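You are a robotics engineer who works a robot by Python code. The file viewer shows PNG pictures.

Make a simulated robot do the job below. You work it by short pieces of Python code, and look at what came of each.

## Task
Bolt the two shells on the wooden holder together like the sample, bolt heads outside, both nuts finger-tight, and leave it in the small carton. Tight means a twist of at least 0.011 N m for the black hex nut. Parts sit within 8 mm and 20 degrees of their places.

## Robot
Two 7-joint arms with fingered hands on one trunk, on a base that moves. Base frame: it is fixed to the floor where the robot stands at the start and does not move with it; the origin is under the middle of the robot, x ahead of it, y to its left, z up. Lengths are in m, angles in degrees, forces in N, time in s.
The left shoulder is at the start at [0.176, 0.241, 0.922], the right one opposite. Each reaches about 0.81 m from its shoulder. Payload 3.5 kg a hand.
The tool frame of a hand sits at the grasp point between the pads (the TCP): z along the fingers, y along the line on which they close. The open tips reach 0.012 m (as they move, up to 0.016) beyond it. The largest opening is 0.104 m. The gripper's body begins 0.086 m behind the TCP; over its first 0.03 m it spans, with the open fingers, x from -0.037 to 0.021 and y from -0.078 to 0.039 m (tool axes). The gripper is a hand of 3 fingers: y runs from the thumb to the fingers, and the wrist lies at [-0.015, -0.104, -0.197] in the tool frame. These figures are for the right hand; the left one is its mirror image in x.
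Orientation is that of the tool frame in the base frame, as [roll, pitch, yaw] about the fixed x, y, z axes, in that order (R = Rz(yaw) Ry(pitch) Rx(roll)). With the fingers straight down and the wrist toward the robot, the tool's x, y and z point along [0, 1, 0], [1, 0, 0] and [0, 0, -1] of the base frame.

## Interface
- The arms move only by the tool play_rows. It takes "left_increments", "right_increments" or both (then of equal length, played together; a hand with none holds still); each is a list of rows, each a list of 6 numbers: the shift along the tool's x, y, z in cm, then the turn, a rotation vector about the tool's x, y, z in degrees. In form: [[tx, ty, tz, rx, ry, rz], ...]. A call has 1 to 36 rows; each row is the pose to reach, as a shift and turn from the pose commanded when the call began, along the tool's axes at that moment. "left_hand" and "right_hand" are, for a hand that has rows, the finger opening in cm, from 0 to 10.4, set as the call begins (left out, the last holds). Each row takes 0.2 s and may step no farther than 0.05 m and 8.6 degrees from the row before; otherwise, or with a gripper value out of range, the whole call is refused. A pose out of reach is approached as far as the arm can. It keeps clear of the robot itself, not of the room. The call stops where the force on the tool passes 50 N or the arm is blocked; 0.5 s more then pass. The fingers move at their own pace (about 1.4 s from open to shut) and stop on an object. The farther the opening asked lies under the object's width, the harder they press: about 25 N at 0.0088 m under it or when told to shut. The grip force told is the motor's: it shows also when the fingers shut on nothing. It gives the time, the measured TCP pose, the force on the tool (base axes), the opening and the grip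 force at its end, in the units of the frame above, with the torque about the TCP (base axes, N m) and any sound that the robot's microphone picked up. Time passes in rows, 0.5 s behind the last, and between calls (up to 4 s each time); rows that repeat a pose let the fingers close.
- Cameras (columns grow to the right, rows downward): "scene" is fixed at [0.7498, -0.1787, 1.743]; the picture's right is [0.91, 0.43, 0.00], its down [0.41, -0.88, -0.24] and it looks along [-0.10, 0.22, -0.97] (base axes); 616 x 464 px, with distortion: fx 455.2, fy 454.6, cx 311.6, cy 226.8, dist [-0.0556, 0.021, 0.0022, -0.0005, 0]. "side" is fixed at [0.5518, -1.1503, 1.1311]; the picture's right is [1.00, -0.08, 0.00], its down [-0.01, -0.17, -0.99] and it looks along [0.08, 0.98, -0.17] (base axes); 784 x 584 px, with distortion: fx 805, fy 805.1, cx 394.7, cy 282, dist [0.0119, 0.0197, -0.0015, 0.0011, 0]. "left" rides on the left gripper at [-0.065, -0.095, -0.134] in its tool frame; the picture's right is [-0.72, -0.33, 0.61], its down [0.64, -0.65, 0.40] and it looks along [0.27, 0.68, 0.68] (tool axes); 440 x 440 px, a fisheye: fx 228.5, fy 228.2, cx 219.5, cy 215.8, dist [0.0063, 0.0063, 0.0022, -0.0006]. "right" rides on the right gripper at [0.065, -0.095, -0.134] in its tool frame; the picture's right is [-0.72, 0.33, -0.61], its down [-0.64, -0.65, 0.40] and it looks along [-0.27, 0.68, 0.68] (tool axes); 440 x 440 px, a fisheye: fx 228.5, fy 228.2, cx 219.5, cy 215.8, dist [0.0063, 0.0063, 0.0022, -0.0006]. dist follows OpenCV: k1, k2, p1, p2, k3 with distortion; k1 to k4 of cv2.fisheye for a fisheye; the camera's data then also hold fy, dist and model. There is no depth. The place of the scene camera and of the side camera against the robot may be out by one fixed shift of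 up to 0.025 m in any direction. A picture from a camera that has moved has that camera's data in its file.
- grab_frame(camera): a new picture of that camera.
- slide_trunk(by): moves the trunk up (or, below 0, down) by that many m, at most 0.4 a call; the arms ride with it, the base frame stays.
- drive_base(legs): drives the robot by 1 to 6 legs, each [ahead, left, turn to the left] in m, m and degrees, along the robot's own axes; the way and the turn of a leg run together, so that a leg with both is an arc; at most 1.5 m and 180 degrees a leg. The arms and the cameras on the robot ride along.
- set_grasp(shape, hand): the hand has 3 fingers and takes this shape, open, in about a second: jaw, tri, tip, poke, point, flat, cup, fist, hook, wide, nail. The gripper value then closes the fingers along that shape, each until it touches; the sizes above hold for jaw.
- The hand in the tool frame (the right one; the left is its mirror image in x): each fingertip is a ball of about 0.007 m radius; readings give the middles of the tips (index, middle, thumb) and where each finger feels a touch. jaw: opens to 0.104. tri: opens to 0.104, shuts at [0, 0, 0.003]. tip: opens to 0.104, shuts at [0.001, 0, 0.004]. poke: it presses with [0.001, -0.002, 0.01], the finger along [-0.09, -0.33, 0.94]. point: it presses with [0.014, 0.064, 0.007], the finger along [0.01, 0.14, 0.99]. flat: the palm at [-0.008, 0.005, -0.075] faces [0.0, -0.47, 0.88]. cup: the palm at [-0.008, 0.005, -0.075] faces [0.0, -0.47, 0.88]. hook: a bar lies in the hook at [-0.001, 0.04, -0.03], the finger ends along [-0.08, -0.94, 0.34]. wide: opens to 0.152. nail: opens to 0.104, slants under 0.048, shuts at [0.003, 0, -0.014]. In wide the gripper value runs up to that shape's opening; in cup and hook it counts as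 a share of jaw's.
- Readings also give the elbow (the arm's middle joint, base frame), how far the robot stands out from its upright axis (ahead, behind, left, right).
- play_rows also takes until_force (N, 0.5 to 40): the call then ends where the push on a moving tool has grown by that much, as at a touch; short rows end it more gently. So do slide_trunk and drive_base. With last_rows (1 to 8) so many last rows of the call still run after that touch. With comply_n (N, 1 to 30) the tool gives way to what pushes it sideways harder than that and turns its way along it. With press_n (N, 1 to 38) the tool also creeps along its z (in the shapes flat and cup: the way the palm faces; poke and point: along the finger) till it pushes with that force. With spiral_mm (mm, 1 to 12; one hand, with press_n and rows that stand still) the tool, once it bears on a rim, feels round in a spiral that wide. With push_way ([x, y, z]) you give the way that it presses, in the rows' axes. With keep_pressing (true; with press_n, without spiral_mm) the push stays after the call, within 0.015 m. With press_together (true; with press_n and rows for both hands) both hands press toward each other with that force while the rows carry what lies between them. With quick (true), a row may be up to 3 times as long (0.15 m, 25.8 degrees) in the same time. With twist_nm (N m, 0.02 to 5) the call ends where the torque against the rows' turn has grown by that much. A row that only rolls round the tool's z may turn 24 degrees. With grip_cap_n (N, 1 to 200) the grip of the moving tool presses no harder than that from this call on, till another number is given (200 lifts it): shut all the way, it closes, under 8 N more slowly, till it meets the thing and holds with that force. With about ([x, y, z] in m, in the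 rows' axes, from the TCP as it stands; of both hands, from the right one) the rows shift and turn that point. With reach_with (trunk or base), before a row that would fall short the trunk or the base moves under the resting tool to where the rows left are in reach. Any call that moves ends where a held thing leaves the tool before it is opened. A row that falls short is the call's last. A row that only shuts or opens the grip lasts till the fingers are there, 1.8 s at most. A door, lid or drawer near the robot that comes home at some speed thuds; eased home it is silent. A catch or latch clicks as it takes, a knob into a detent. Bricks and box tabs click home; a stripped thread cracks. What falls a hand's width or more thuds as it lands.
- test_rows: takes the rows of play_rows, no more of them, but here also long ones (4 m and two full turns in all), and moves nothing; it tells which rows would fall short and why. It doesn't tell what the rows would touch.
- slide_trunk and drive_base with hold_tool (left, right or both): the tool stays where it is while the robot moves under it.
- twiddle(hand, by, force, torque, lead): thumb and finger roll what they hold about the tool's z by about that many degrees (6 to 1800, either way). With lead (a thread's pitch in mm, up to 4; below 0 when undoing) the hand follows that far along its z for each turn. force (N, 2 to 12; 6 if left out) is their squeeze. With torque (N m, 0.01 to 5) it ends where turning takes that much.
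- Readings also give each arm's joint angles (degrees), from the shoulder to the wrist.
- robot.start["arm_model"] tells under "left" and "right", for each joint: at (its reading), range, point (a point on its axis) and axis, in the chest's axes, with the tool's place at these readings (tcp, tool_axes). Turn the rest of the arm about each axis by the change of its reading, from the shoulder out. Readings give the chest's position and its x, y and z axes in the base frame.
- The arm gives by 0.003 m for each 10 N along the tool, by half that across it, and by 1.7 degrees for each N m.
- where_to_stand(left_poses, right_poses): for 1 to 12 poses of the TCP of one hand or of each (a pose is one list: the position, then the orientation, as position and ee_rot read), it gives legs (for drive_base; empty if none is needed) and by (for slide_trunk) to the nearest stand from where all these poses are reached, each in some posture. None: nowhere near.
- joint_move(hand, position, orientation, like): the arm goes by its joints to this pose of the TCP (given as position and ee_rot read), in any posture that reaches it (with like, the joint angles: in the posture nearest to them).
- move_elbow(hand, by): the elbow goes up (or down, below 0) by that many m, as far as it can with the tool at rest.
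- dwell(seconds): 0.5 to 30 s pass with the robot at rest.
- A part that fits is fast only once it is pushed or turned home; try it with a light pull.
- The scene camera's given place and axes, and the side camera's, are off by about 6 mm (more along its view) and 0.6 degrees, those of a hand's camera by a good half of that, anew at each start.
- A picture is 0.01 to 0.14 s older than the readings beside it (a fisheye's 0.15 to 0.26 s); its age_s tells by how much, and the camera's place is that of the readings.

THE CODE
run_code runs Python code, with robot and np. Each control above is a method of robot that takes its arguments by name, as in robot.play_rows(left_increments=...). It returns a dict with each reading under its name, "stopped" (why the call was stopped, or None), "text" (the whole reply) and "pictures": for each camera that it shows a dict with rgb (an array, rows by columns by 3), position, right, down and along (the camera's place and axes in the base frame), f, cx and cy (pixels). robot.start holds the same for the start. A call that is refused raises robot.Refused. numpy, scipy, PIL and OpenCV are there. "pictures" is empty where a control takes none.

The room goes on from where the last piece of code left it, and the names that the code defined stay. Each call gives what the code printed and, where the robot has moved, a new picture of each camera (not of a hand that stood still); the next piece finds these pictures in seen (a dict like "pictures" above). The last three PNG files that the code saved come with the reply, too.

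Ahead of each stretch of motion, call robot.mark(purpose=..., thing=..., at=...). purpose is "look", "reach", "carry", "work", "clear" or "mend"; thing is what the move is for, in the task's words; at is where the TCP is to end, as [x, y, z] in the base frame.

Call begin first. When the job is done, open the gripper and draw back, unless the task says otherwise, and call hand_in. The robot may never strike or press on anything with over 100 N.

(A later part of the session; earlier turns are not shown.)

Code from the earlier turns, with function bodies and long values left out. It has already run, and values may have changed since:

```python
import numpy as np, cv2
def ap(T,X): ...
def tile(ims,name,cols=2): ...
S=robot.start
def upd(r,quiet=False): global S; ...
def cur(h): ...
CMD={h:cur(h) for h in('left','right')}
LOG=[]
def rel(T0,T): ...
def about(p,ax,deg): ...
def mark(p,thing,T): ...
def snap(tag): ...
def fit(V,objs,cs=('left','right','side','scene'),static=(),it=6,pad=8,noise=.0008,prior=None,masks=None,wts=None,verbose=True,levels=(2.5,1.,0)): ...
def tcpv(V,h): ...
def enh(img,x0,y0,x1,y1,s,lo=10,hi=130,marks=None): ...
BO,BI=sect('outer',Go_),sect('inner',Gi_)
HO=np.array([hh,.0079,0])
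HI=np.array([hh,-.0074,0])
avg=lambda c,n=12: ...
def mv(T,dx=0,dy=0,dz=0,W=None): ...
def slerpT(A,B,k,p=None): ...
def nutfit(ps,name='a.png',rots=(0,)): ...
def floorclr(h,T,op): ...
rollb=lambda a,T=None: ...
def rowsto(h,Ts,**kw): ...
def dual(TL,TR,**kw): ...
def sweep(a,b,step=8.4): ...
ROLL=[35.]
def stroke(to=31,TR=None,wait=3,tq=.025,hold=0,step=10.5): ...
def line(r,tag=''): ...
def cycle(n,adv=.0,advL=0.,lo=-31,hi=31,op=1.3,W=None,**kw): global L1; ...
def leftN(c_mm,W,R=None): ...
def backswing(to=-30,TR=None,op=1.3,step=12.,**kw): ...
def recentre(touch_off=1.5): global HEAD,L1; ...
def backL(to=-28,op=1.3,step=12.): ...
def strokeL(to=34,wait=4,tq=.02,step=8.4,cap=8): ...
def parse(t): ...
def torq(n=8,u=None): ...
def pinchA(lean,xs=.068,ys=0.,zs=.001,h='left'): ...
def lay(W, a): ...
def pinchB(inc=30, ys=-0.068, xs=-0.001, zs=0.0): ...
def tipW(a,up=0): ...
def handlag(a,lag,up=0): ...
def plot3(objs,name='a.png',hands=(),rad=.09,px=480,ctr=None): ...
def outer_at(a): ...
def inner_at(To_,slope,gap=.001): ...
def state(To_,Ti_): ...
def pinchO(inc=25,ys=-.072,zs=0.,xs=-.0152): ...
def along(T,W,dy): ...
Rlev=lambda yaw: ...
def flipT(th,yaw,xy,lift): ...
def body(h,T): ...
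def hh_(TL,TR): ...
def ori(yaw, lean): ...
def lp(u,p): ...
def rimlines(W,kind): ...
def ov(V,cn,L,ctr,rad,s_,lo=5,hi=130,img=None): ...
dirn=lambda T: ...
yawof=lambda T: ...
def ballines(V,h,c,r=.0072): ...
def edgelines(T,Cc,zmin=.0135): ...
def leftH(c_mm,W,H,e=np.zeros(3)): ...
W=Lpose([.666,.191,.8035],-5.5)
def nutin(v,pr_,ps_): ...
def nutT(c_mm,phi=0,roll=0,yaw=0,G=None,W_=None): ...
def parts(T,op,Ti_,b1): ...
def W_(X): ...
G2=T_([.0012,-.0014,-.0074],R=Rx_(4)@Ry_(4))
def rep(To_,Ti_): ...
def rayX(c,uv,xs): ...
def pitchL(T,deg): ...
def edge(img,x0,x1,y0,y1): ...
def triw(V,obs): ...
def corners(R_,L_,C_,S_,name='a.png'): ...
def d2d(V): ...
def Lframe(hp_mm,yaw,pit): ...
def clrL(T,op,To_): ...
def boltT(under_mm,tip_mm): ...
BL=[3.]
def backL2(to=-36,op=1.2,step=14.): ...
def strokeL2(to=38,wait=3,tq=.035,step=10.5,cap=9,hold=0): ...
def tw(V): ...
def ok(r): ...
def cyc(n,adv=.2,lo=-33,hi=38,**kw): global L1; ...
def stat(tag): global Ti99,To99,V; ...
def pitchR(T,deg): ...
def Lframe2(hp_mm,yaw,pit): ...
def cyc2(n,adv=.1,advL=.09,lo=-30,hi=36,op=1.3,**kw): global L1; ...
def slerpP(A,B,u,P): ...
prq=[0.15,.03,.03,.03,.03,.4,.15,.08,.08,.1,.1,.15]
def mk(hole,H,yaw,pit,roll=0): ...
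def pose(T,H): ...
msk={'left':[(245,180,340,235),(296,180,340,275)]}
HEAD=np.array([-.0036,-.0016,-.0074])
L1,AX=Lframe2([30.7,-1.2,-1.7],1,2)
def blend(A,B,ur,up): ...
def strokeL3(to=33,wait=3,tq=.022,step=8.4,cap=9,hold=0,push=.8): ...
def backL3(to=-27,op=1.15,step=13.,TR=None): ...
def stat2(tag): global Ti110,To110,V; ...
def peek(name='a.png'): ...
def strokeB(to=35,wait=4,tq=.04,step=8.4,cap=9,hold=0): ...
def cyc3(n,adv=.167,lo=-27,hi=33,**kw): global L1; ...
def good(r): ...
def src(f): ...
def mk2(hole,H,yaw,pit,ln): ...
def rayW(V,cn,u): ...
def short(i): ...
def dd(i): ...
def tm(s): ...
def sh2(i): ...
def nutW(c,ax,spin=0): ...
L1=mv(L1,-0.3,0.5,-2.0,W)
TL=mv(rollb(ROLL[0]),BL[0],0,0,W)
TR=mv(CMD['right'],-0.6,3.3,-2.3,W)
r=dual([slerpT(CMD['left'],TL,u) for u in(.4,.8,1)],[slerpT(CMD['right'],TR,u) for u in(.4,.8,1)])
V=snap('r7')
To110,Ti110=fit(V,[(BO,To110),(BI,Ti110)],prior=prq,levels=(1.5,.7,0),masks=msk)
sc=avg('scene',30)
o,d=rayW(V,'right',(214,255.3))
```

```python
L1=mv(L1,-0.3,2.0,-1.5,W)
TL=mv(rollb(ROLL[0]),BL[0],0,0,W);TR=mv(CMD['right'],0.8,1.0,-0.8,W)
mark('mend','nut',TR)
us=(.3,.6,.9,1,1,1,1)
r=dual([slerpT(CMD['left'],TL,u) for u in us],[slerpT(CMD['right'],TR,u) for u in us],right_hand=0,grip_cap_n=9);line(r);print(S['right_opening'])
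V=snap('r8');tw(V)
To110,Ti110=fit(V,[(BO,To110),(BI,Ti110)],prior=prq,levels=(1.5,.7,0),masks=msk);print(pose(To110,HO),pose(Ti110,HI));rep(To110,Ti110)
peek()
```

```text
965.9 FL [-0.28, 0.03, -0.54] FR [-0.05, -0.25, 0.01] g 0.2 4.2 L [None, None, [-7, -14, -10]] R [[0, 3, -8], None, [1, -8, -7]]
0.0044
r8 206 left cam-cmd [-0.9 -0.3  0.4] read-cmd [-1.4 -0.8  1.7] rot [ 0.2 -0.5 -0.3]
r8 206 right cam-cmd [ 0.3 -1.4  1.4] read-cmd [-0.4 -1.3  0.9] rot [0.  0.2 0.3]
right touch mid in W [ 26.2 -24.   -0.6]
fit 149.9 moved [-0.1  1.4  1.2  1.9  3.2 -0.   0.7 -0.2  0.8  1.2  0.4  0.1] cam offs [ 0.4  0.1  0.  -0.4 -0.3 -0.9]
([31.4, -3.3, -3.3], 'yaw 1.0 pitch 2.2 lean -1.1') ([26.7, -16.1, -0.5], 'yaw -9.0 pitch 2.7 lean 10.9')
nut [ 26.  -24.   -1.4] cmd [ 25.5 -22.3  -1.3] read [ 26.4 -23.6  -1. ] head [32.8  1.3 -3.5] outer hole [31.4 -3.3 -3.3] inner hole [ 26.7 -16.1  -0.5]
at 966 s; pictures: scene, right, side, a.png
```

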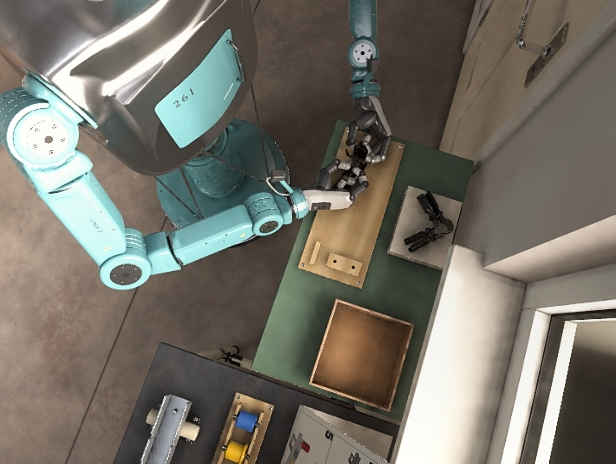

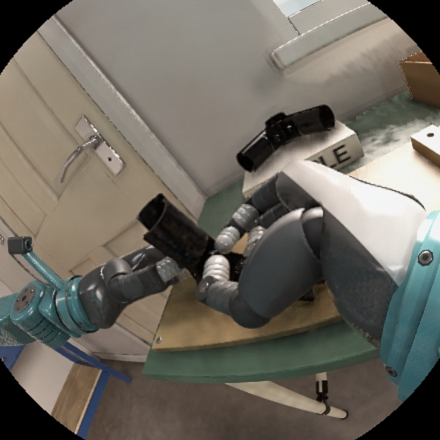

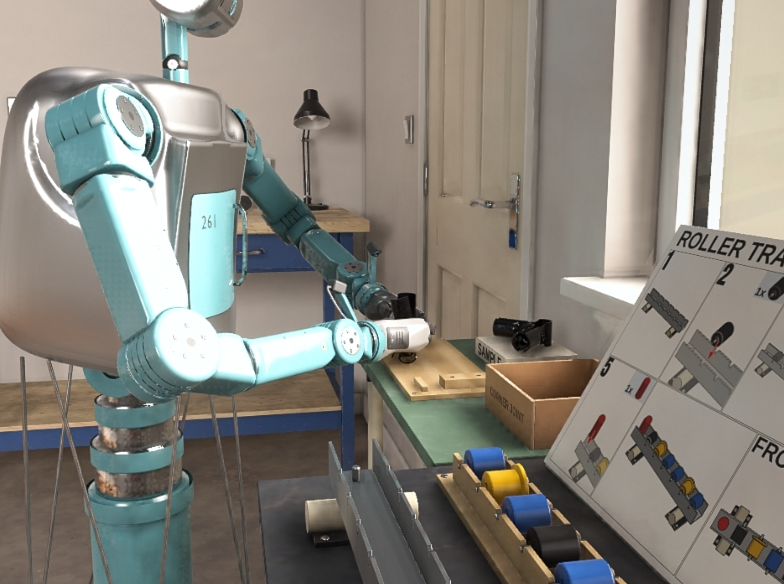

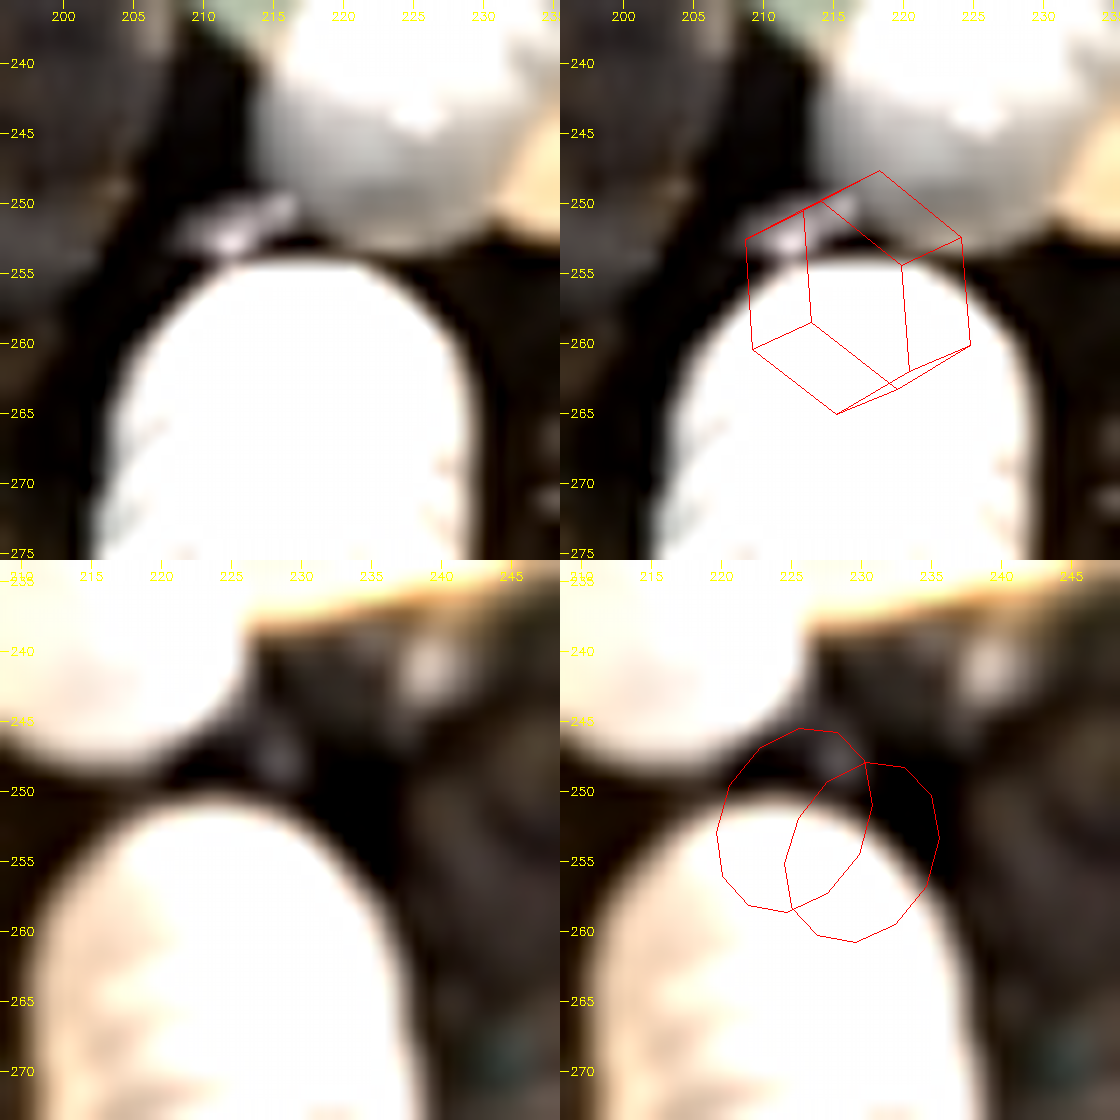

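```python
L1=mv(L1,0,0.4,0,W)
mark('work','nut',CMD['right'])
r=strokeL3(35,push=0,tq=.04)
stat2('r9');peek()
```

```text
fwd 35 969.3 FL [0.4, 1.0, 0.1] FR [0.5, -0.9, -0.6] g 3.8 4.3 L [[-4, 4, -9], None, [-6, -7, -8]] R [[0, 2, -8], None, [1, -8, -7]]
    openings 0.0057 0.0034 turn 1645
r9 207 left cam-cmd [-0.6  1.8 -0.9] read-cmd [-1.7  1.5 -0.3] rot [-0.2 -0.5 -0. ]
r9 207 right cam-cmd [ 0.2 -1.7  1.3] read-cmd [-0.4 -1.6  0.8] rot [0.1 0.2 0.2]
left touch mid in W [31.6  4.9 -2.6]
right touch mid in W [ 25.7 -23.9  -0.1]
touch distance [ 2.4 -5.6 28.9]
fit 465.1 moved [-0.3  0.8 -0.6 -0.6 -5.1  0.1 -1.2  0.8 -0.5  0.6 -5.3 -1.8] cam offs [ 0.   0.   0.4 -0.1  0.1 -1.3]
([31.0, -2.4, -2.4], 'yaw 0.3 pitch 2.1 lean 4.8') ([26.0, -15.4, -0.5], 'yaw -7.8 pitch 3.7 lean 17.0')
nut [ 25.5 -23.8  -1.6] cmd [ 25.5 -22.3  -1.3] read [ 26.3 -23.9  -1.1] head [30.7  3.6 -3.2] outer hole [31.  -2.4 -2.4] inner hole [ 26.  -15.4  -0.5]
at 969 s; pictures: scene, left, side, a.png
```

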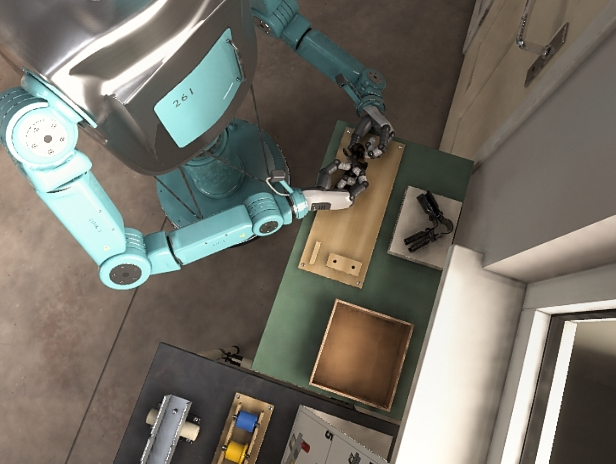

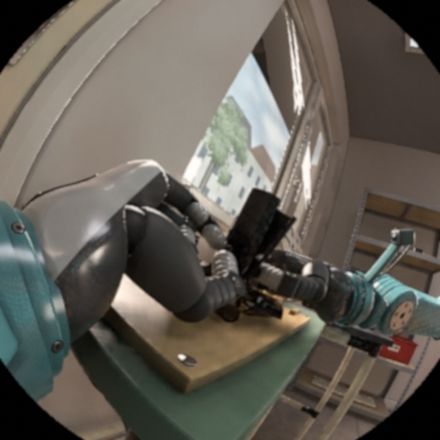

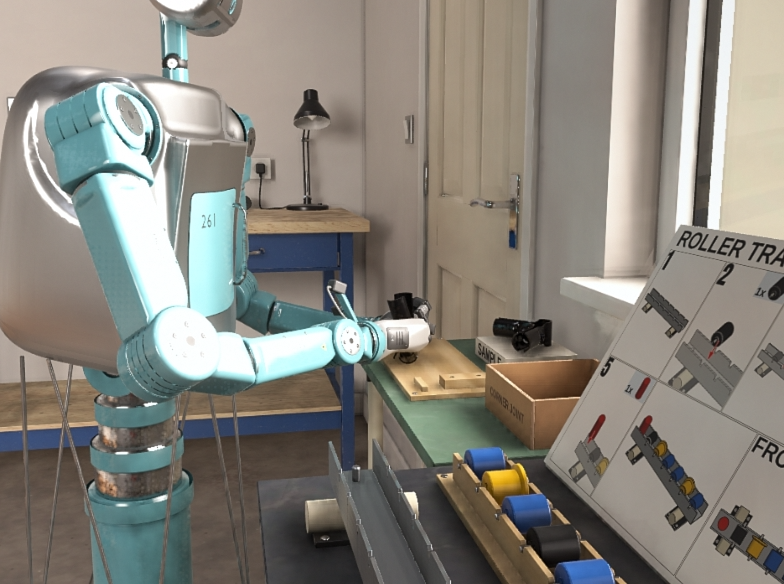

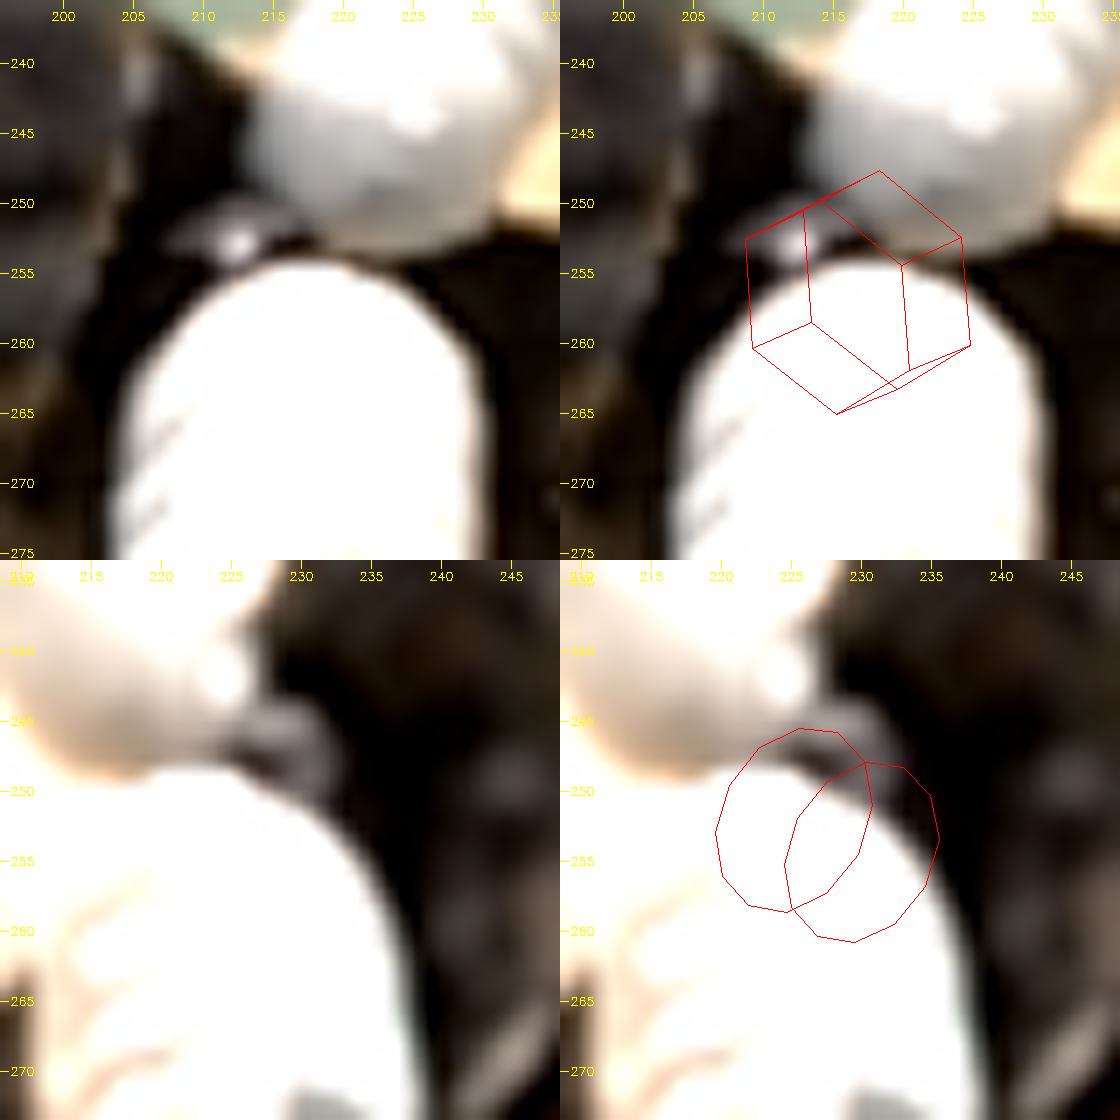

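```python
L1=mv(L1,0.3,-1.2,-1.5,W)
TL=rollb(ROLL[0]);TR=mv(CMD['right'],-0.5,0.8,-3.2,W)
us=(.25,.5,.75,1,1,1)
r=dual([slerpT(CMD['left'],TL,u) for u in us],[slerpT(CMD['right'],TR,u) for u in us],right_hand=0,left_hand=0,grip_cap_n=9);line(r);print(S['left_opening'],S['right_opening'])
stat2('r10');peek()
```

```text
971.0 FL [1.06, 2.82, -0.05] FR [-1.0, -2.35, -0.2] g 9.8 8.8 L [[-5, 4, -9], None, [-4, -6, -9]] R [[0, 2, -8], None, [1, -8, -8]]
0.0057 0.0041
r10 208 left cam-cmd [ 0.5  1.1 -1.2] read-cmd [-0.2  0.6 -0.6] rot [-0.2 -0.4 -0.1]
r10 208 right cam-cmd [ 0.3 -1.5 -0.6] read-cmd [-0.  -2.6  0.2] rot [-0.   0.2  0.2]
left touch mid in W [31.5  3.2 -5.9]
right touch mid in W [ 24.  -23.6  -3.6]
touch distance [ 3.9 -6.4 26.9]
fit 527.5 moved [-0.6 -1.1 -1.8 -0.5  0.9  0.6 -1.1  0.5 -2.5  0.8  2.9  1. ] cam offs [ 0.1  0.2  0.4 -0.1 -0.  -0.4]
([30.3, -3.3, -4.8], 'yaw -0.3 pitch 1.5 lean 3.7') ([25.5, -15.2, -3.4], 'yaw -7.3 pitch 3.1 lean 13.7')
nut [ 24.  -23.   -4.9] cmd [ 25.  -21.5  -4.5] read [ 25.2 -24.   -4.8] head [30.7  2.  -5.9] outer hole [30.3 -3.3 -4.8] inner hole [ 25.5 -15.2  -3.4]
at 971 s; pictures: scene, right, side, a.png
```

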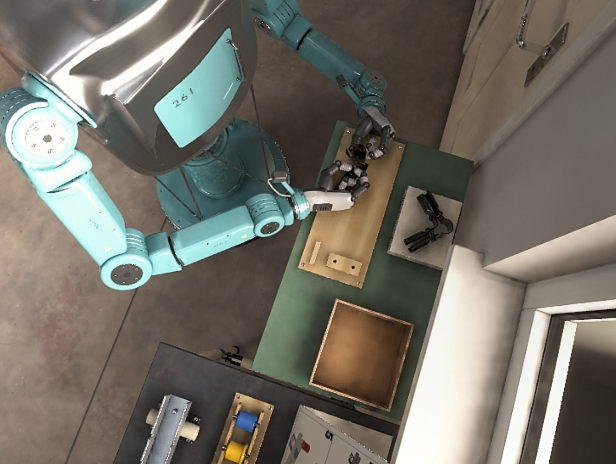

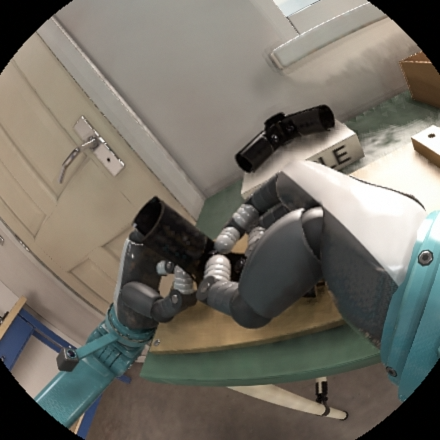

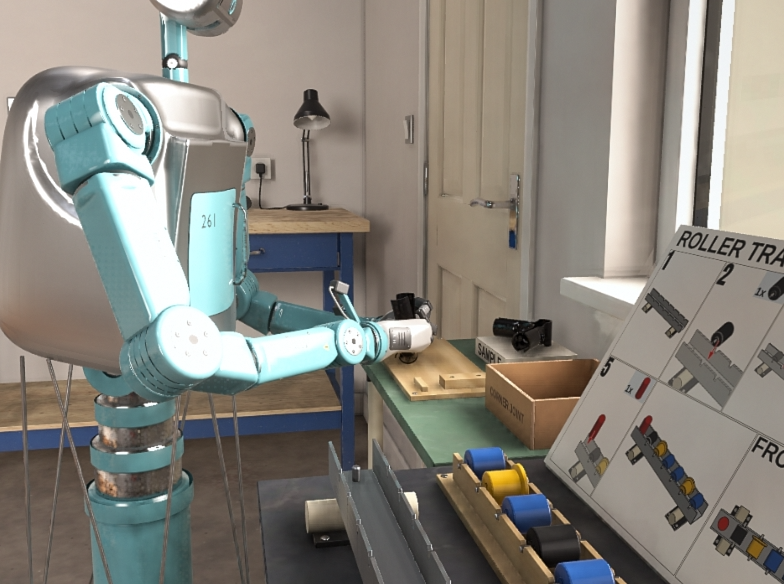

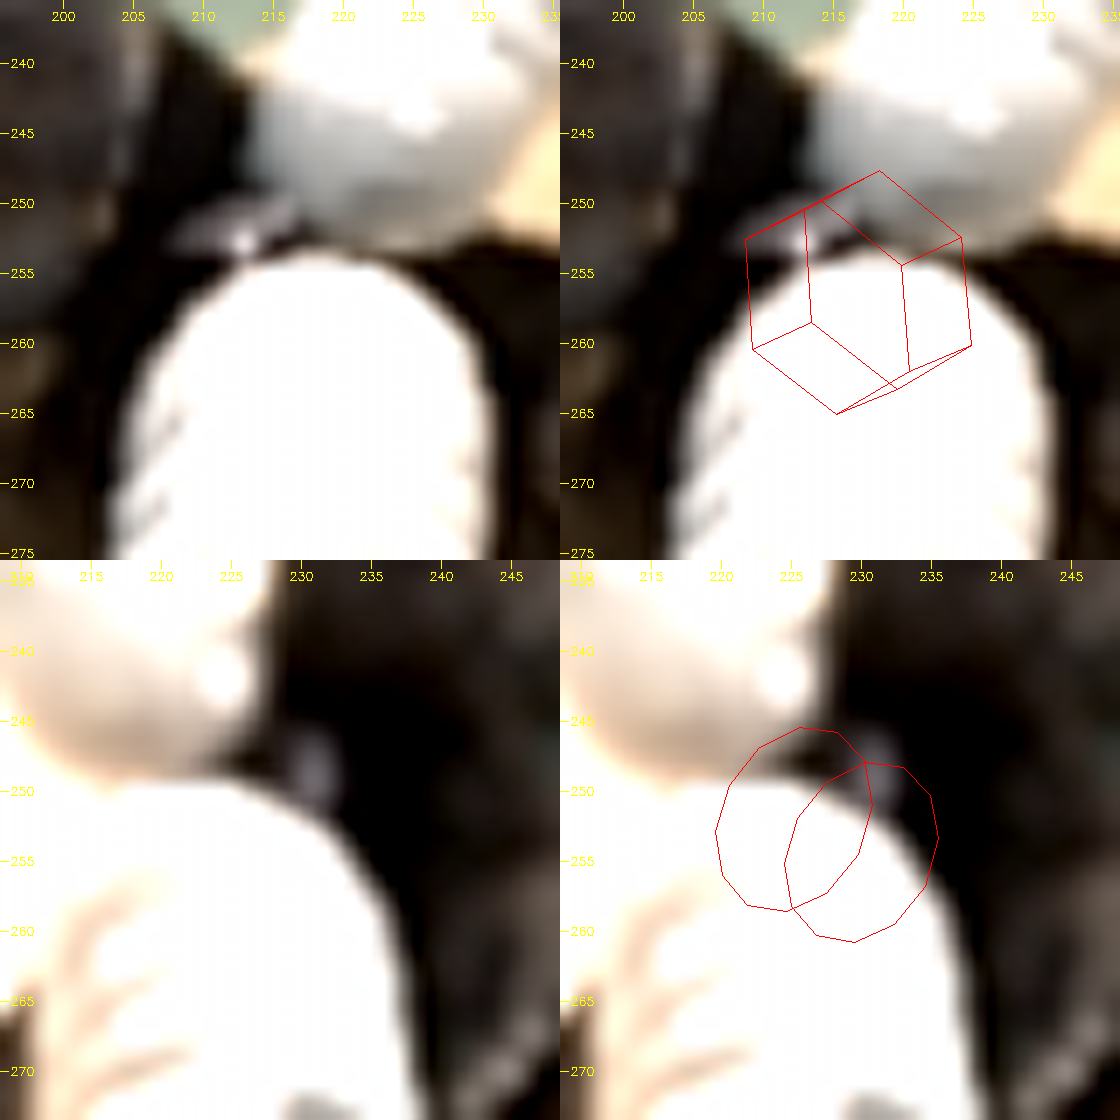

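```python
TR=mv(CMD['right'],-1.0,0.3,0,W)
r=rowsto('right',[slerpT(CMD['right'],TR,u) for u in(.3,.7,1)],right_hand=1.0);line(r)
V=snap('r11');print(W_(ap(tcpv(V,'right'),G2[:3,3])),W_(ap(tcpv(V,'left'),HEAD)));peek()
```

```text
t 972.5
  + left_touch : [[-0.0044, 0.0041, -0.0088], None, [-0.0036, -0.0065, -0.0098]]
  + right_touch : [[0.0072, 0.0071, -0.0077], [-0.0168, 0.0048, -0.0357], None]
  + right joints allow a turn about the tool's z of : [180.0, -100.0]
 972.5 FL [-0.1, 1.1, -1.1] FR [-0.4, -1.8, 0.4] g 4.5 0.2 L [[-4, 4, -9], None, [-4, -6, -10]] R [[7, 7, -8], [-17, 5, -36], None]
r11 209 left cam-cmd [-0.7  0.6 -1.4] read-cmd [-1.   0.2 -0.7] rot [-0.2 -0.5 -0.2]
r11 209 right cam-cmd [ 0.1 -0.3 -0.1] read-cmd [ 0.7 -0.6  0.6] rot [0.  0.2 0.2]
[ 23.9 -21.5  -4.6] [30.2  1.2 -4.7]
at 973 s; pictures: scene, right, side, a.png
```

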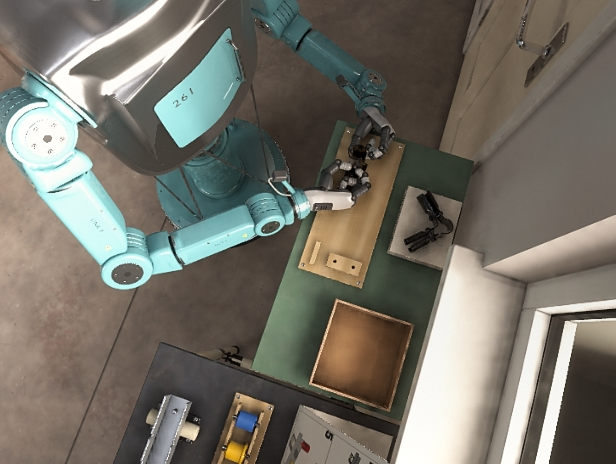

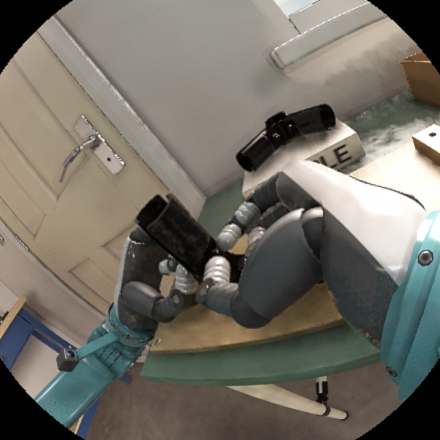

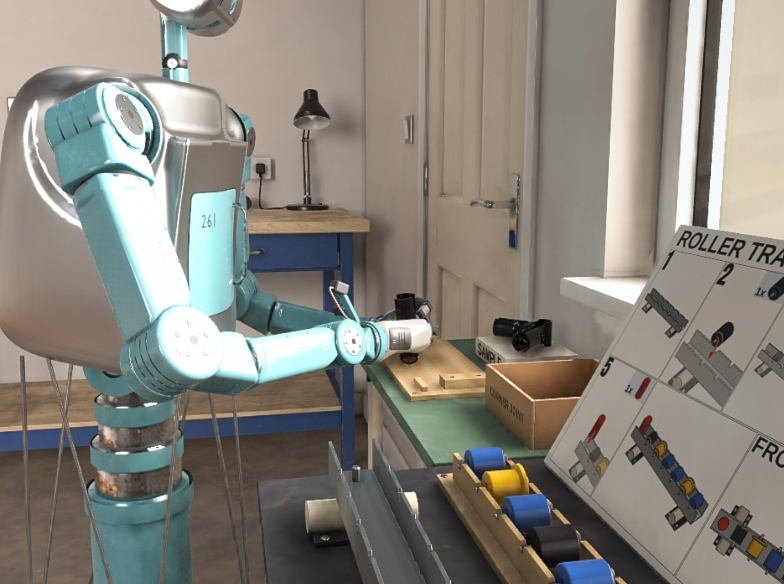

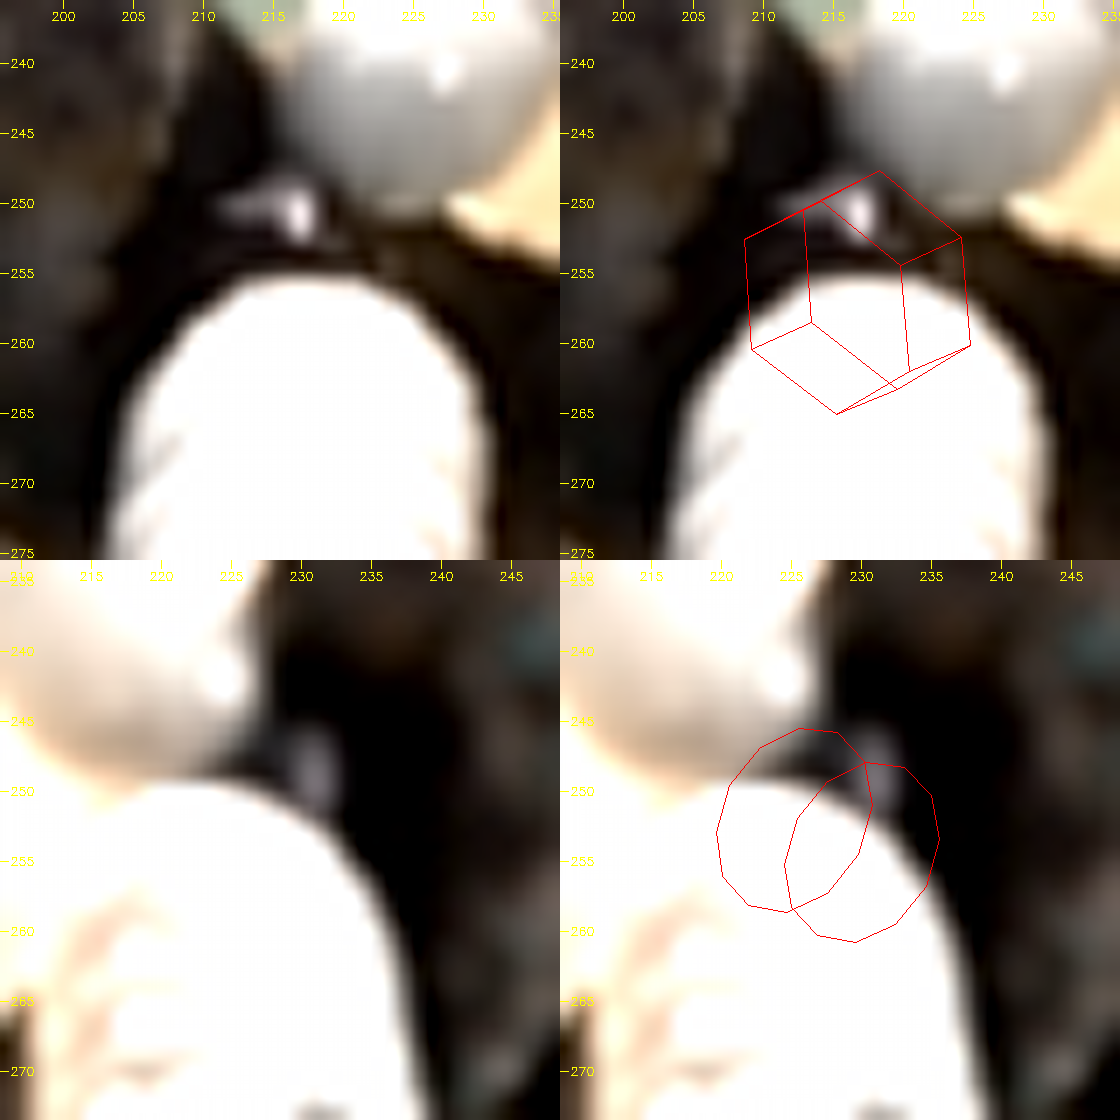

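```python
r=dual([CMD['left']]*5,[CMD['right']]*5,right_hand=0,left_hand=0,grip_cap_n=9);line(r);print(S['left_opening'],S['right_opening'])
stat2('r12');peek()
```

```text
974.2 FL [0.43, 1.7, -0.04] FR [0.19, -1.52, 1.67] g 4.5 8.5 L [[-5, 4, -9], None, [-3, -6, -11]] R [[1, 3, -9], [-17, 3, -35], [1, -8, -10]]
0.0058 0.0055
r12 210 left cam-cmd [-0.7  0.9 -1.3] read-cmd [-1.   0.4 -0.7] rot [-0.2 -0.5 -0.1]
r12 210 right cam-cmd [-0.3 -0.4 -0.4] read-cmd [ 0.4 -0.7  0.4] rot [0.1 0.1 0.2]
left touch mid in W [30.9  4.  -4.8]
right touch mid in W [ 24.1 -24.   -3.4]
touch distance [ 3.8 -5.2 28.1]
fit 158.6 moved [-0.3 -0.4  0.5  1.7  0.9  0.1  0.3 -2.1 -1.8  8.4 10.5 -0.7] cam offs [ 0.1  0.2  0.3 -0.1  0.  -0.2]
([29.9, -3.7, -3.9], 'yaw 1.6 pitch 1.4 lean 2.7') ([26.0, -17.6, -3.3], 'yaw 2.3 pitch 4.5 lean 1.8')
nut [ 23.4 -21.6  -4.2] cmd [ 24.  -21.2  -4.5] read [ 24.4 -21.8  -5. ] head [30.6  1.8 -4.7] outer hole [29.9 -3.7 -3.9] inner hole [ 26.  -17.6  -3.3]
at 974 s; pictures: scene, right, side, a.png
```

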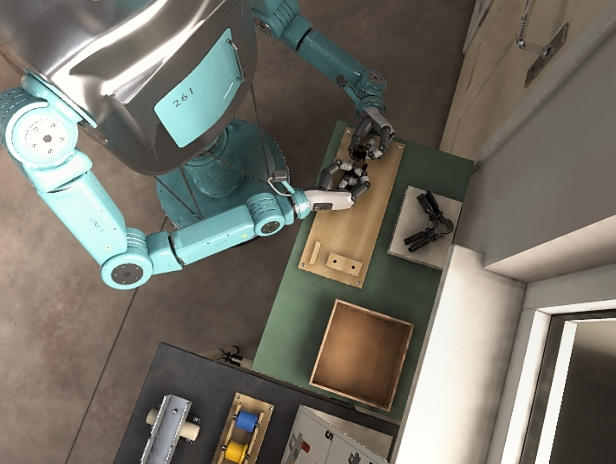

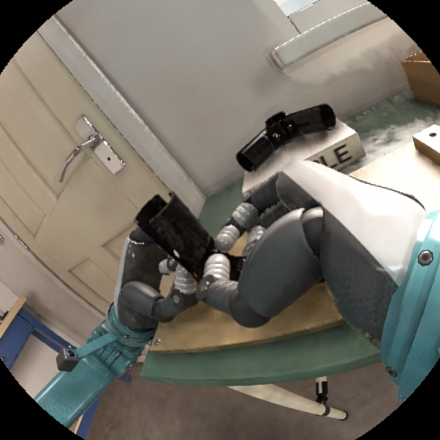

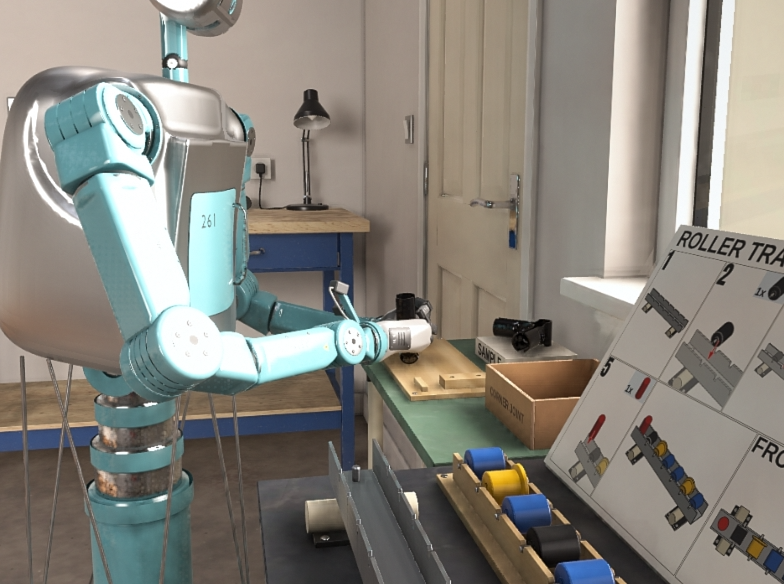

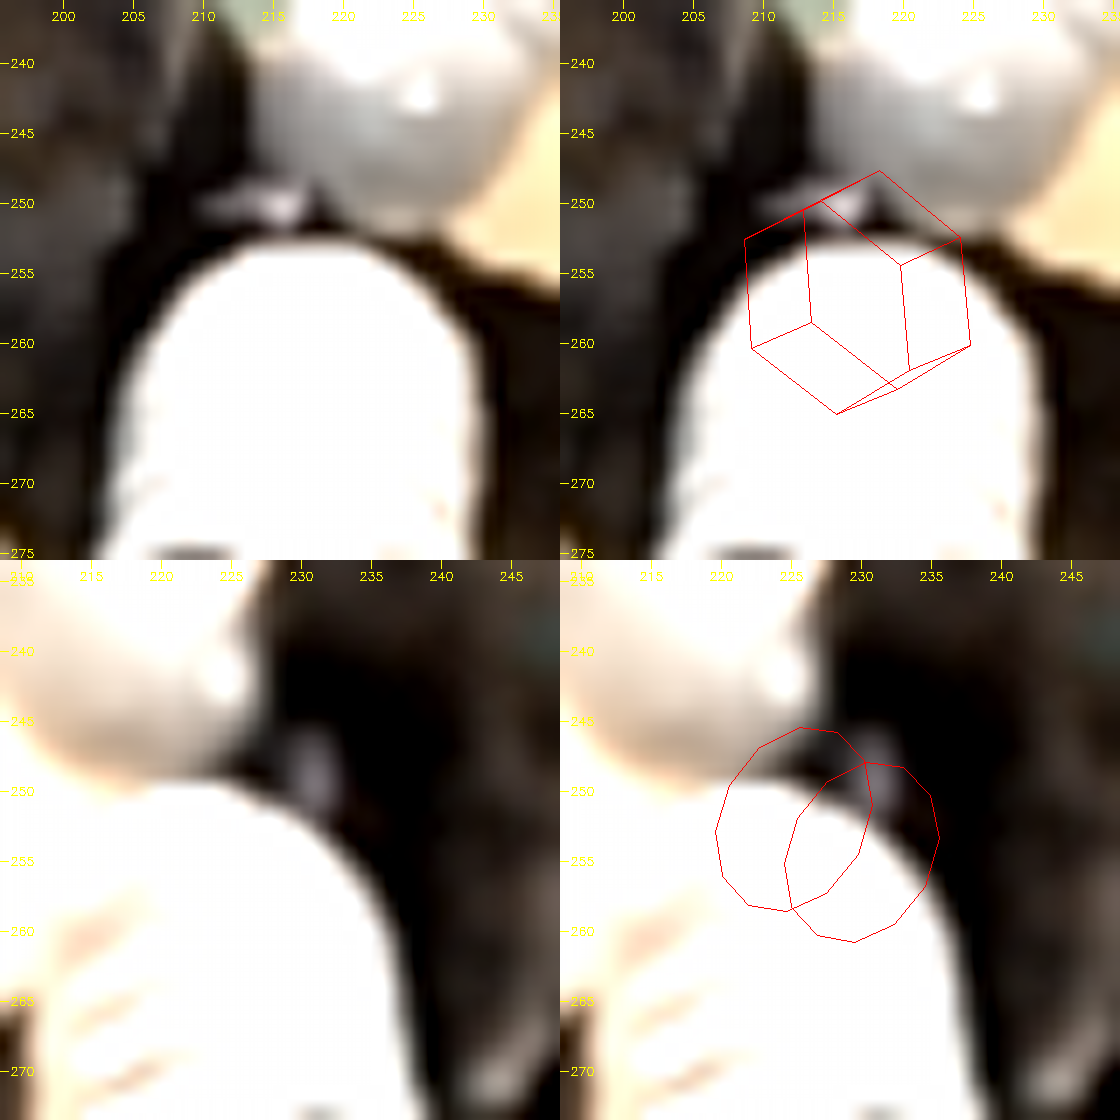

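```python
def tmid(r,h):
    t=r.get(h+'_touch')
    if not t or t[0] is None or t[2] is None:return None
    return (np.array(t[0])+np.array(t[2]))*500
def cyc4(n,adv=.17,lo=-29,hi=35,tq=.04,zt=-8.8):
    global L1
    for k in range(n):
        L1=mv(L1,0,-adv,0,W)
        r=backL3(lo);b=tmid(r,'right')
        if r['stopped'] or b is None or S['right_opening']<.003:print('right weak',S['right_opening']);return r
        r=strokeL3(hi,push=0,tq=tq)
        a=tmid(r,'left');b=tmid(r,'right')
        if r['stopped'] or a is None or b is None:print('lost/stop');return r
        L1=mv(L1,np.clip(.35*(-4-a[0]),-.6,.6),np.clip(.3*(zt-a[2]),-.3,.5),0,W)
        if b[0]>4 or b[0]<-1.2 or b[2]<-11.3 or b[2]>-7.4 or S['right_opening']<.0035:print('right drifted',b.round(1));return r
        if a[0]<-6.5 or a[2]<-11.5:print('left drifted',a.round(1));return r
    return r
r=cyc4(4)
stat2('r13');peek()
```

```text
back 976.8 FL [-0.3, 0.1, -1.1] FR [-0.1, 0.1, 1.2] g 0.1 4.7 L [None, None, [-6, -14, -9]] R [[1, 3, -9], [-17, 0, -36], [2, -7, -9]]
fwd 35 980.1 FL [1.2, 1.9, -0.2] FR [0.4, -1.8, 0.4] g 9.0 6.1 L [[-6, 4, -9], None, [-4, -6, -9]] R [[1, 3, -9], [-17, 2, -35], [3, -7, -10]]
    openings 0.0051 0.0048 turn 1709
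back 982.7 FL [-0.1, 0.8, -0.8] FR [0.1, -1.0, -0.1] g 0.0 6.5 L [None, None, [-7, -14, -8]] R [[2, 3, -9], [-16, -1, -35], [2, -6, -9]]
fwd 35 986.2 FL [-0.3, 3.1, -0.1] FR [1.0, -2.1, 0.3] g 6.0 3.6 L [[-6, 4, -10], None, [-6, -6, -9]] R [[2, 4, -9], None, [2, -7, -9]]
    openings 0.0051 0.0044 turn 1773
back 988.7 FL [0.2, 1.7, -0.7] FR [0.1, -1.8, 1.1] g 0.1 4.0 L [[-4, 5, -13], None, [-7, -14, -8]] R [[3, 3, -8], None, [2, -7, -9]]
fwd 35 992.1 FL [-0.1, 1.7, -1.1] FR [0.1, -1.3, 0.7] g 5.2 3.6 L [[-5, 5, -11], None, [-2, -6, -10]] R [[3, 3, -8], [-17, 3, -34], [3, -8, -8]]
    openings 0.0057 0.004 turn 1837
back 994.5 FL [-0.1, 0.9, -1.7] FR [0.1, -1.7, 0.2] g 0.0 4.2 L [None, None, [-7, -14, -8]] R [[2, 4, -9], None, [1, -6, -8]]
fwd 35 998.0 FL [0.4, 1.5, 0.6] FR [0.5, -1.3, -0.1] g 8.6 4.3 L [[-4, 5, -9], None, [-3, -5, -9]] R [[3, 3, -8], [-16, 3, -35], [2, -7, -8]]
    openings 0.0056 0.0044 turn 1901
r13 211 left cam-cmd [ 0.3  2.1 -1.5] read-cmd [-0.5  2.1  0.8] rot [-0.3 -0.2 -0.1]
r13 211 right cam-cmd [-0.4 -0.5 -0.5] read-cmd [ 0.8 -2.4  0.1] rot [0.  0.2 0.2]
left touch mid in W [31.3  4.4 -6.8]
right touch mid in W [ 25.3 -22.4  -3.7]
touch distance [ 2.1 -6.2 26.8]
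fit 200.6 moved [ 0.3  2.6  0.7 -5.3 -2.1 -0.2 -0.   3.3  1.7 -6.3 -2.  -0.6] cam offs [-0.2  0.3  0.7 -0.2 -0.1 -0.5]
([30.4, -1.2, -4.5], 'yaw -4.4 pitch 1.5 lean 5.1') ([26.4, -14.4, -3.2], 'yaw -4.8 pitch 5.1 lean 4.1')
nut [ 23.1 -21.8  -4. ] cmd [ 24.  -21.2  -4.5] read [ 24.1 -23.4  -5.5] head [31.3  3.1 -5.2] outer hole [30.4 -1.2 -4.5] inner hole [ 26.4 -14.4  -3.2]
at 998 s; pictures: scene, side, a.png
```

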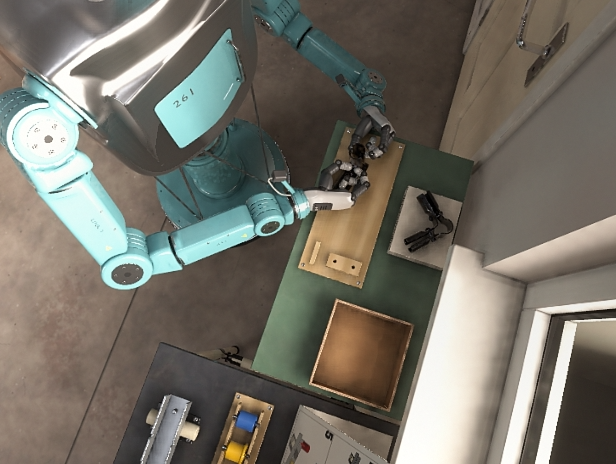

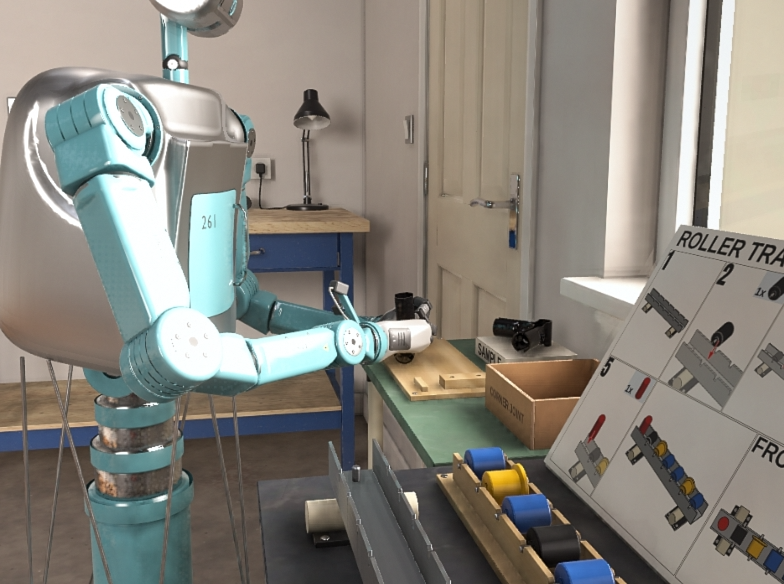

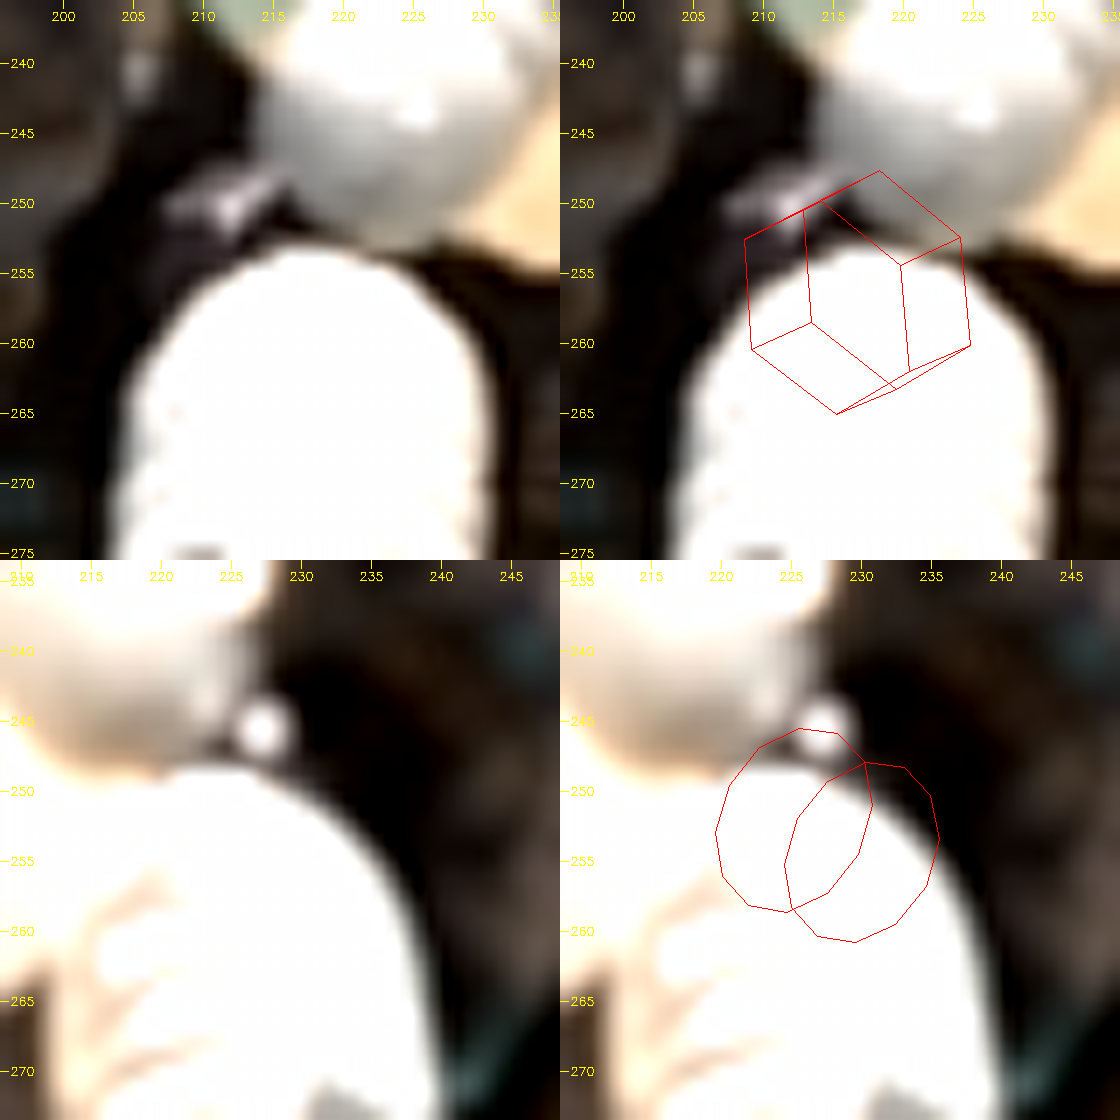

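```python
def regripR(dx=0,dy=2.8,dz=0,op=1.0):
    TR=mv(CMD['right'],dx,dy,dz,W)
    r=upd(robot.play_rows(right_increments=[rel(CMD['right'],slerpT(CMD['right'],TR,u)) for u in(0,.4,1)],right_hand=op),True);LOG.append(r['text']);CMD['right']=TR if not r['stopped'] else cur('right');line(r,'openR')
    r=upd(robot.play_rows(right_increments=[[0]*6]*4,right_hand=0,grip_cap_n=9),True);LOG.append(r['text']);line(r,'shutR');print('    openings',S['left_opening'],S['right_opening']);return r
r=regripR(0.8,2.6,0)
stat2('r14');peek()
```

```text
openR 999.5 FL [0.8, 2.4, -0.8] FR [-0.7, -4.2, -0.4] g 8.4 0.1 L [[-4, 5, -9], None, [-3, -6, -10]] R [[6, 8, -8], [-16, 2, -36], [4, -7, -12]]
shutR 1001.3 FL [0.45, 3.26, -0.03] FR [-0.2, -3.09, 0.08] g 9.1 8.9 L [[-4, 4, -9], None, [-3, -6, -9]] R [[3, 3, -8], None, [2, -7, -10]]
    openings 0.0053 0.0049
r14 212 left cam-cmd [-1.8  2.  -0.7] read-cmd [-0.7  2.3  0.6] rot [-0.2 -0.2 -0.2]
r14 212 right cam-cmd [ 0.4 -0.9  1.2] read-cmd [-1.3 -0.5  0.2] rot [-0.   0.2  0.2]
left touch mid in W [31.8  4.2 -4.1]
right touch mid in W [ 27.7 -20.7  -4.4]
touch distance [ 2.5 -2.3 25. ]
fit 228.5 moved [ 0.5 -0.8  0.7  1.6  0.9 -0.   1.4 -1.  -0.1  4.2  3.9  0.5] cam offs [ 0.6  0.4  0.5 -1.4 -0.4 -1.5]
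([30.8, -1.9, -3.3], 'yaw -2.7 pitch 1.6 lean 4.0') ([27.5, -15.5, -2.1], 'yaw 0.0 pitch 4.7 lean -0.3')
nut [ 24.4 -19.9  -3.7] cmd [ 24.8 -18.6  -4.5] read [ 25.  -19.2  -3.3] head [31.9  3.  -3.9] outer hole [30.8 -1.9 -3.3] inner hole [ 27.5 -15.5  -2.1]
at 1001 s; pictures: scene, side, a.png
```

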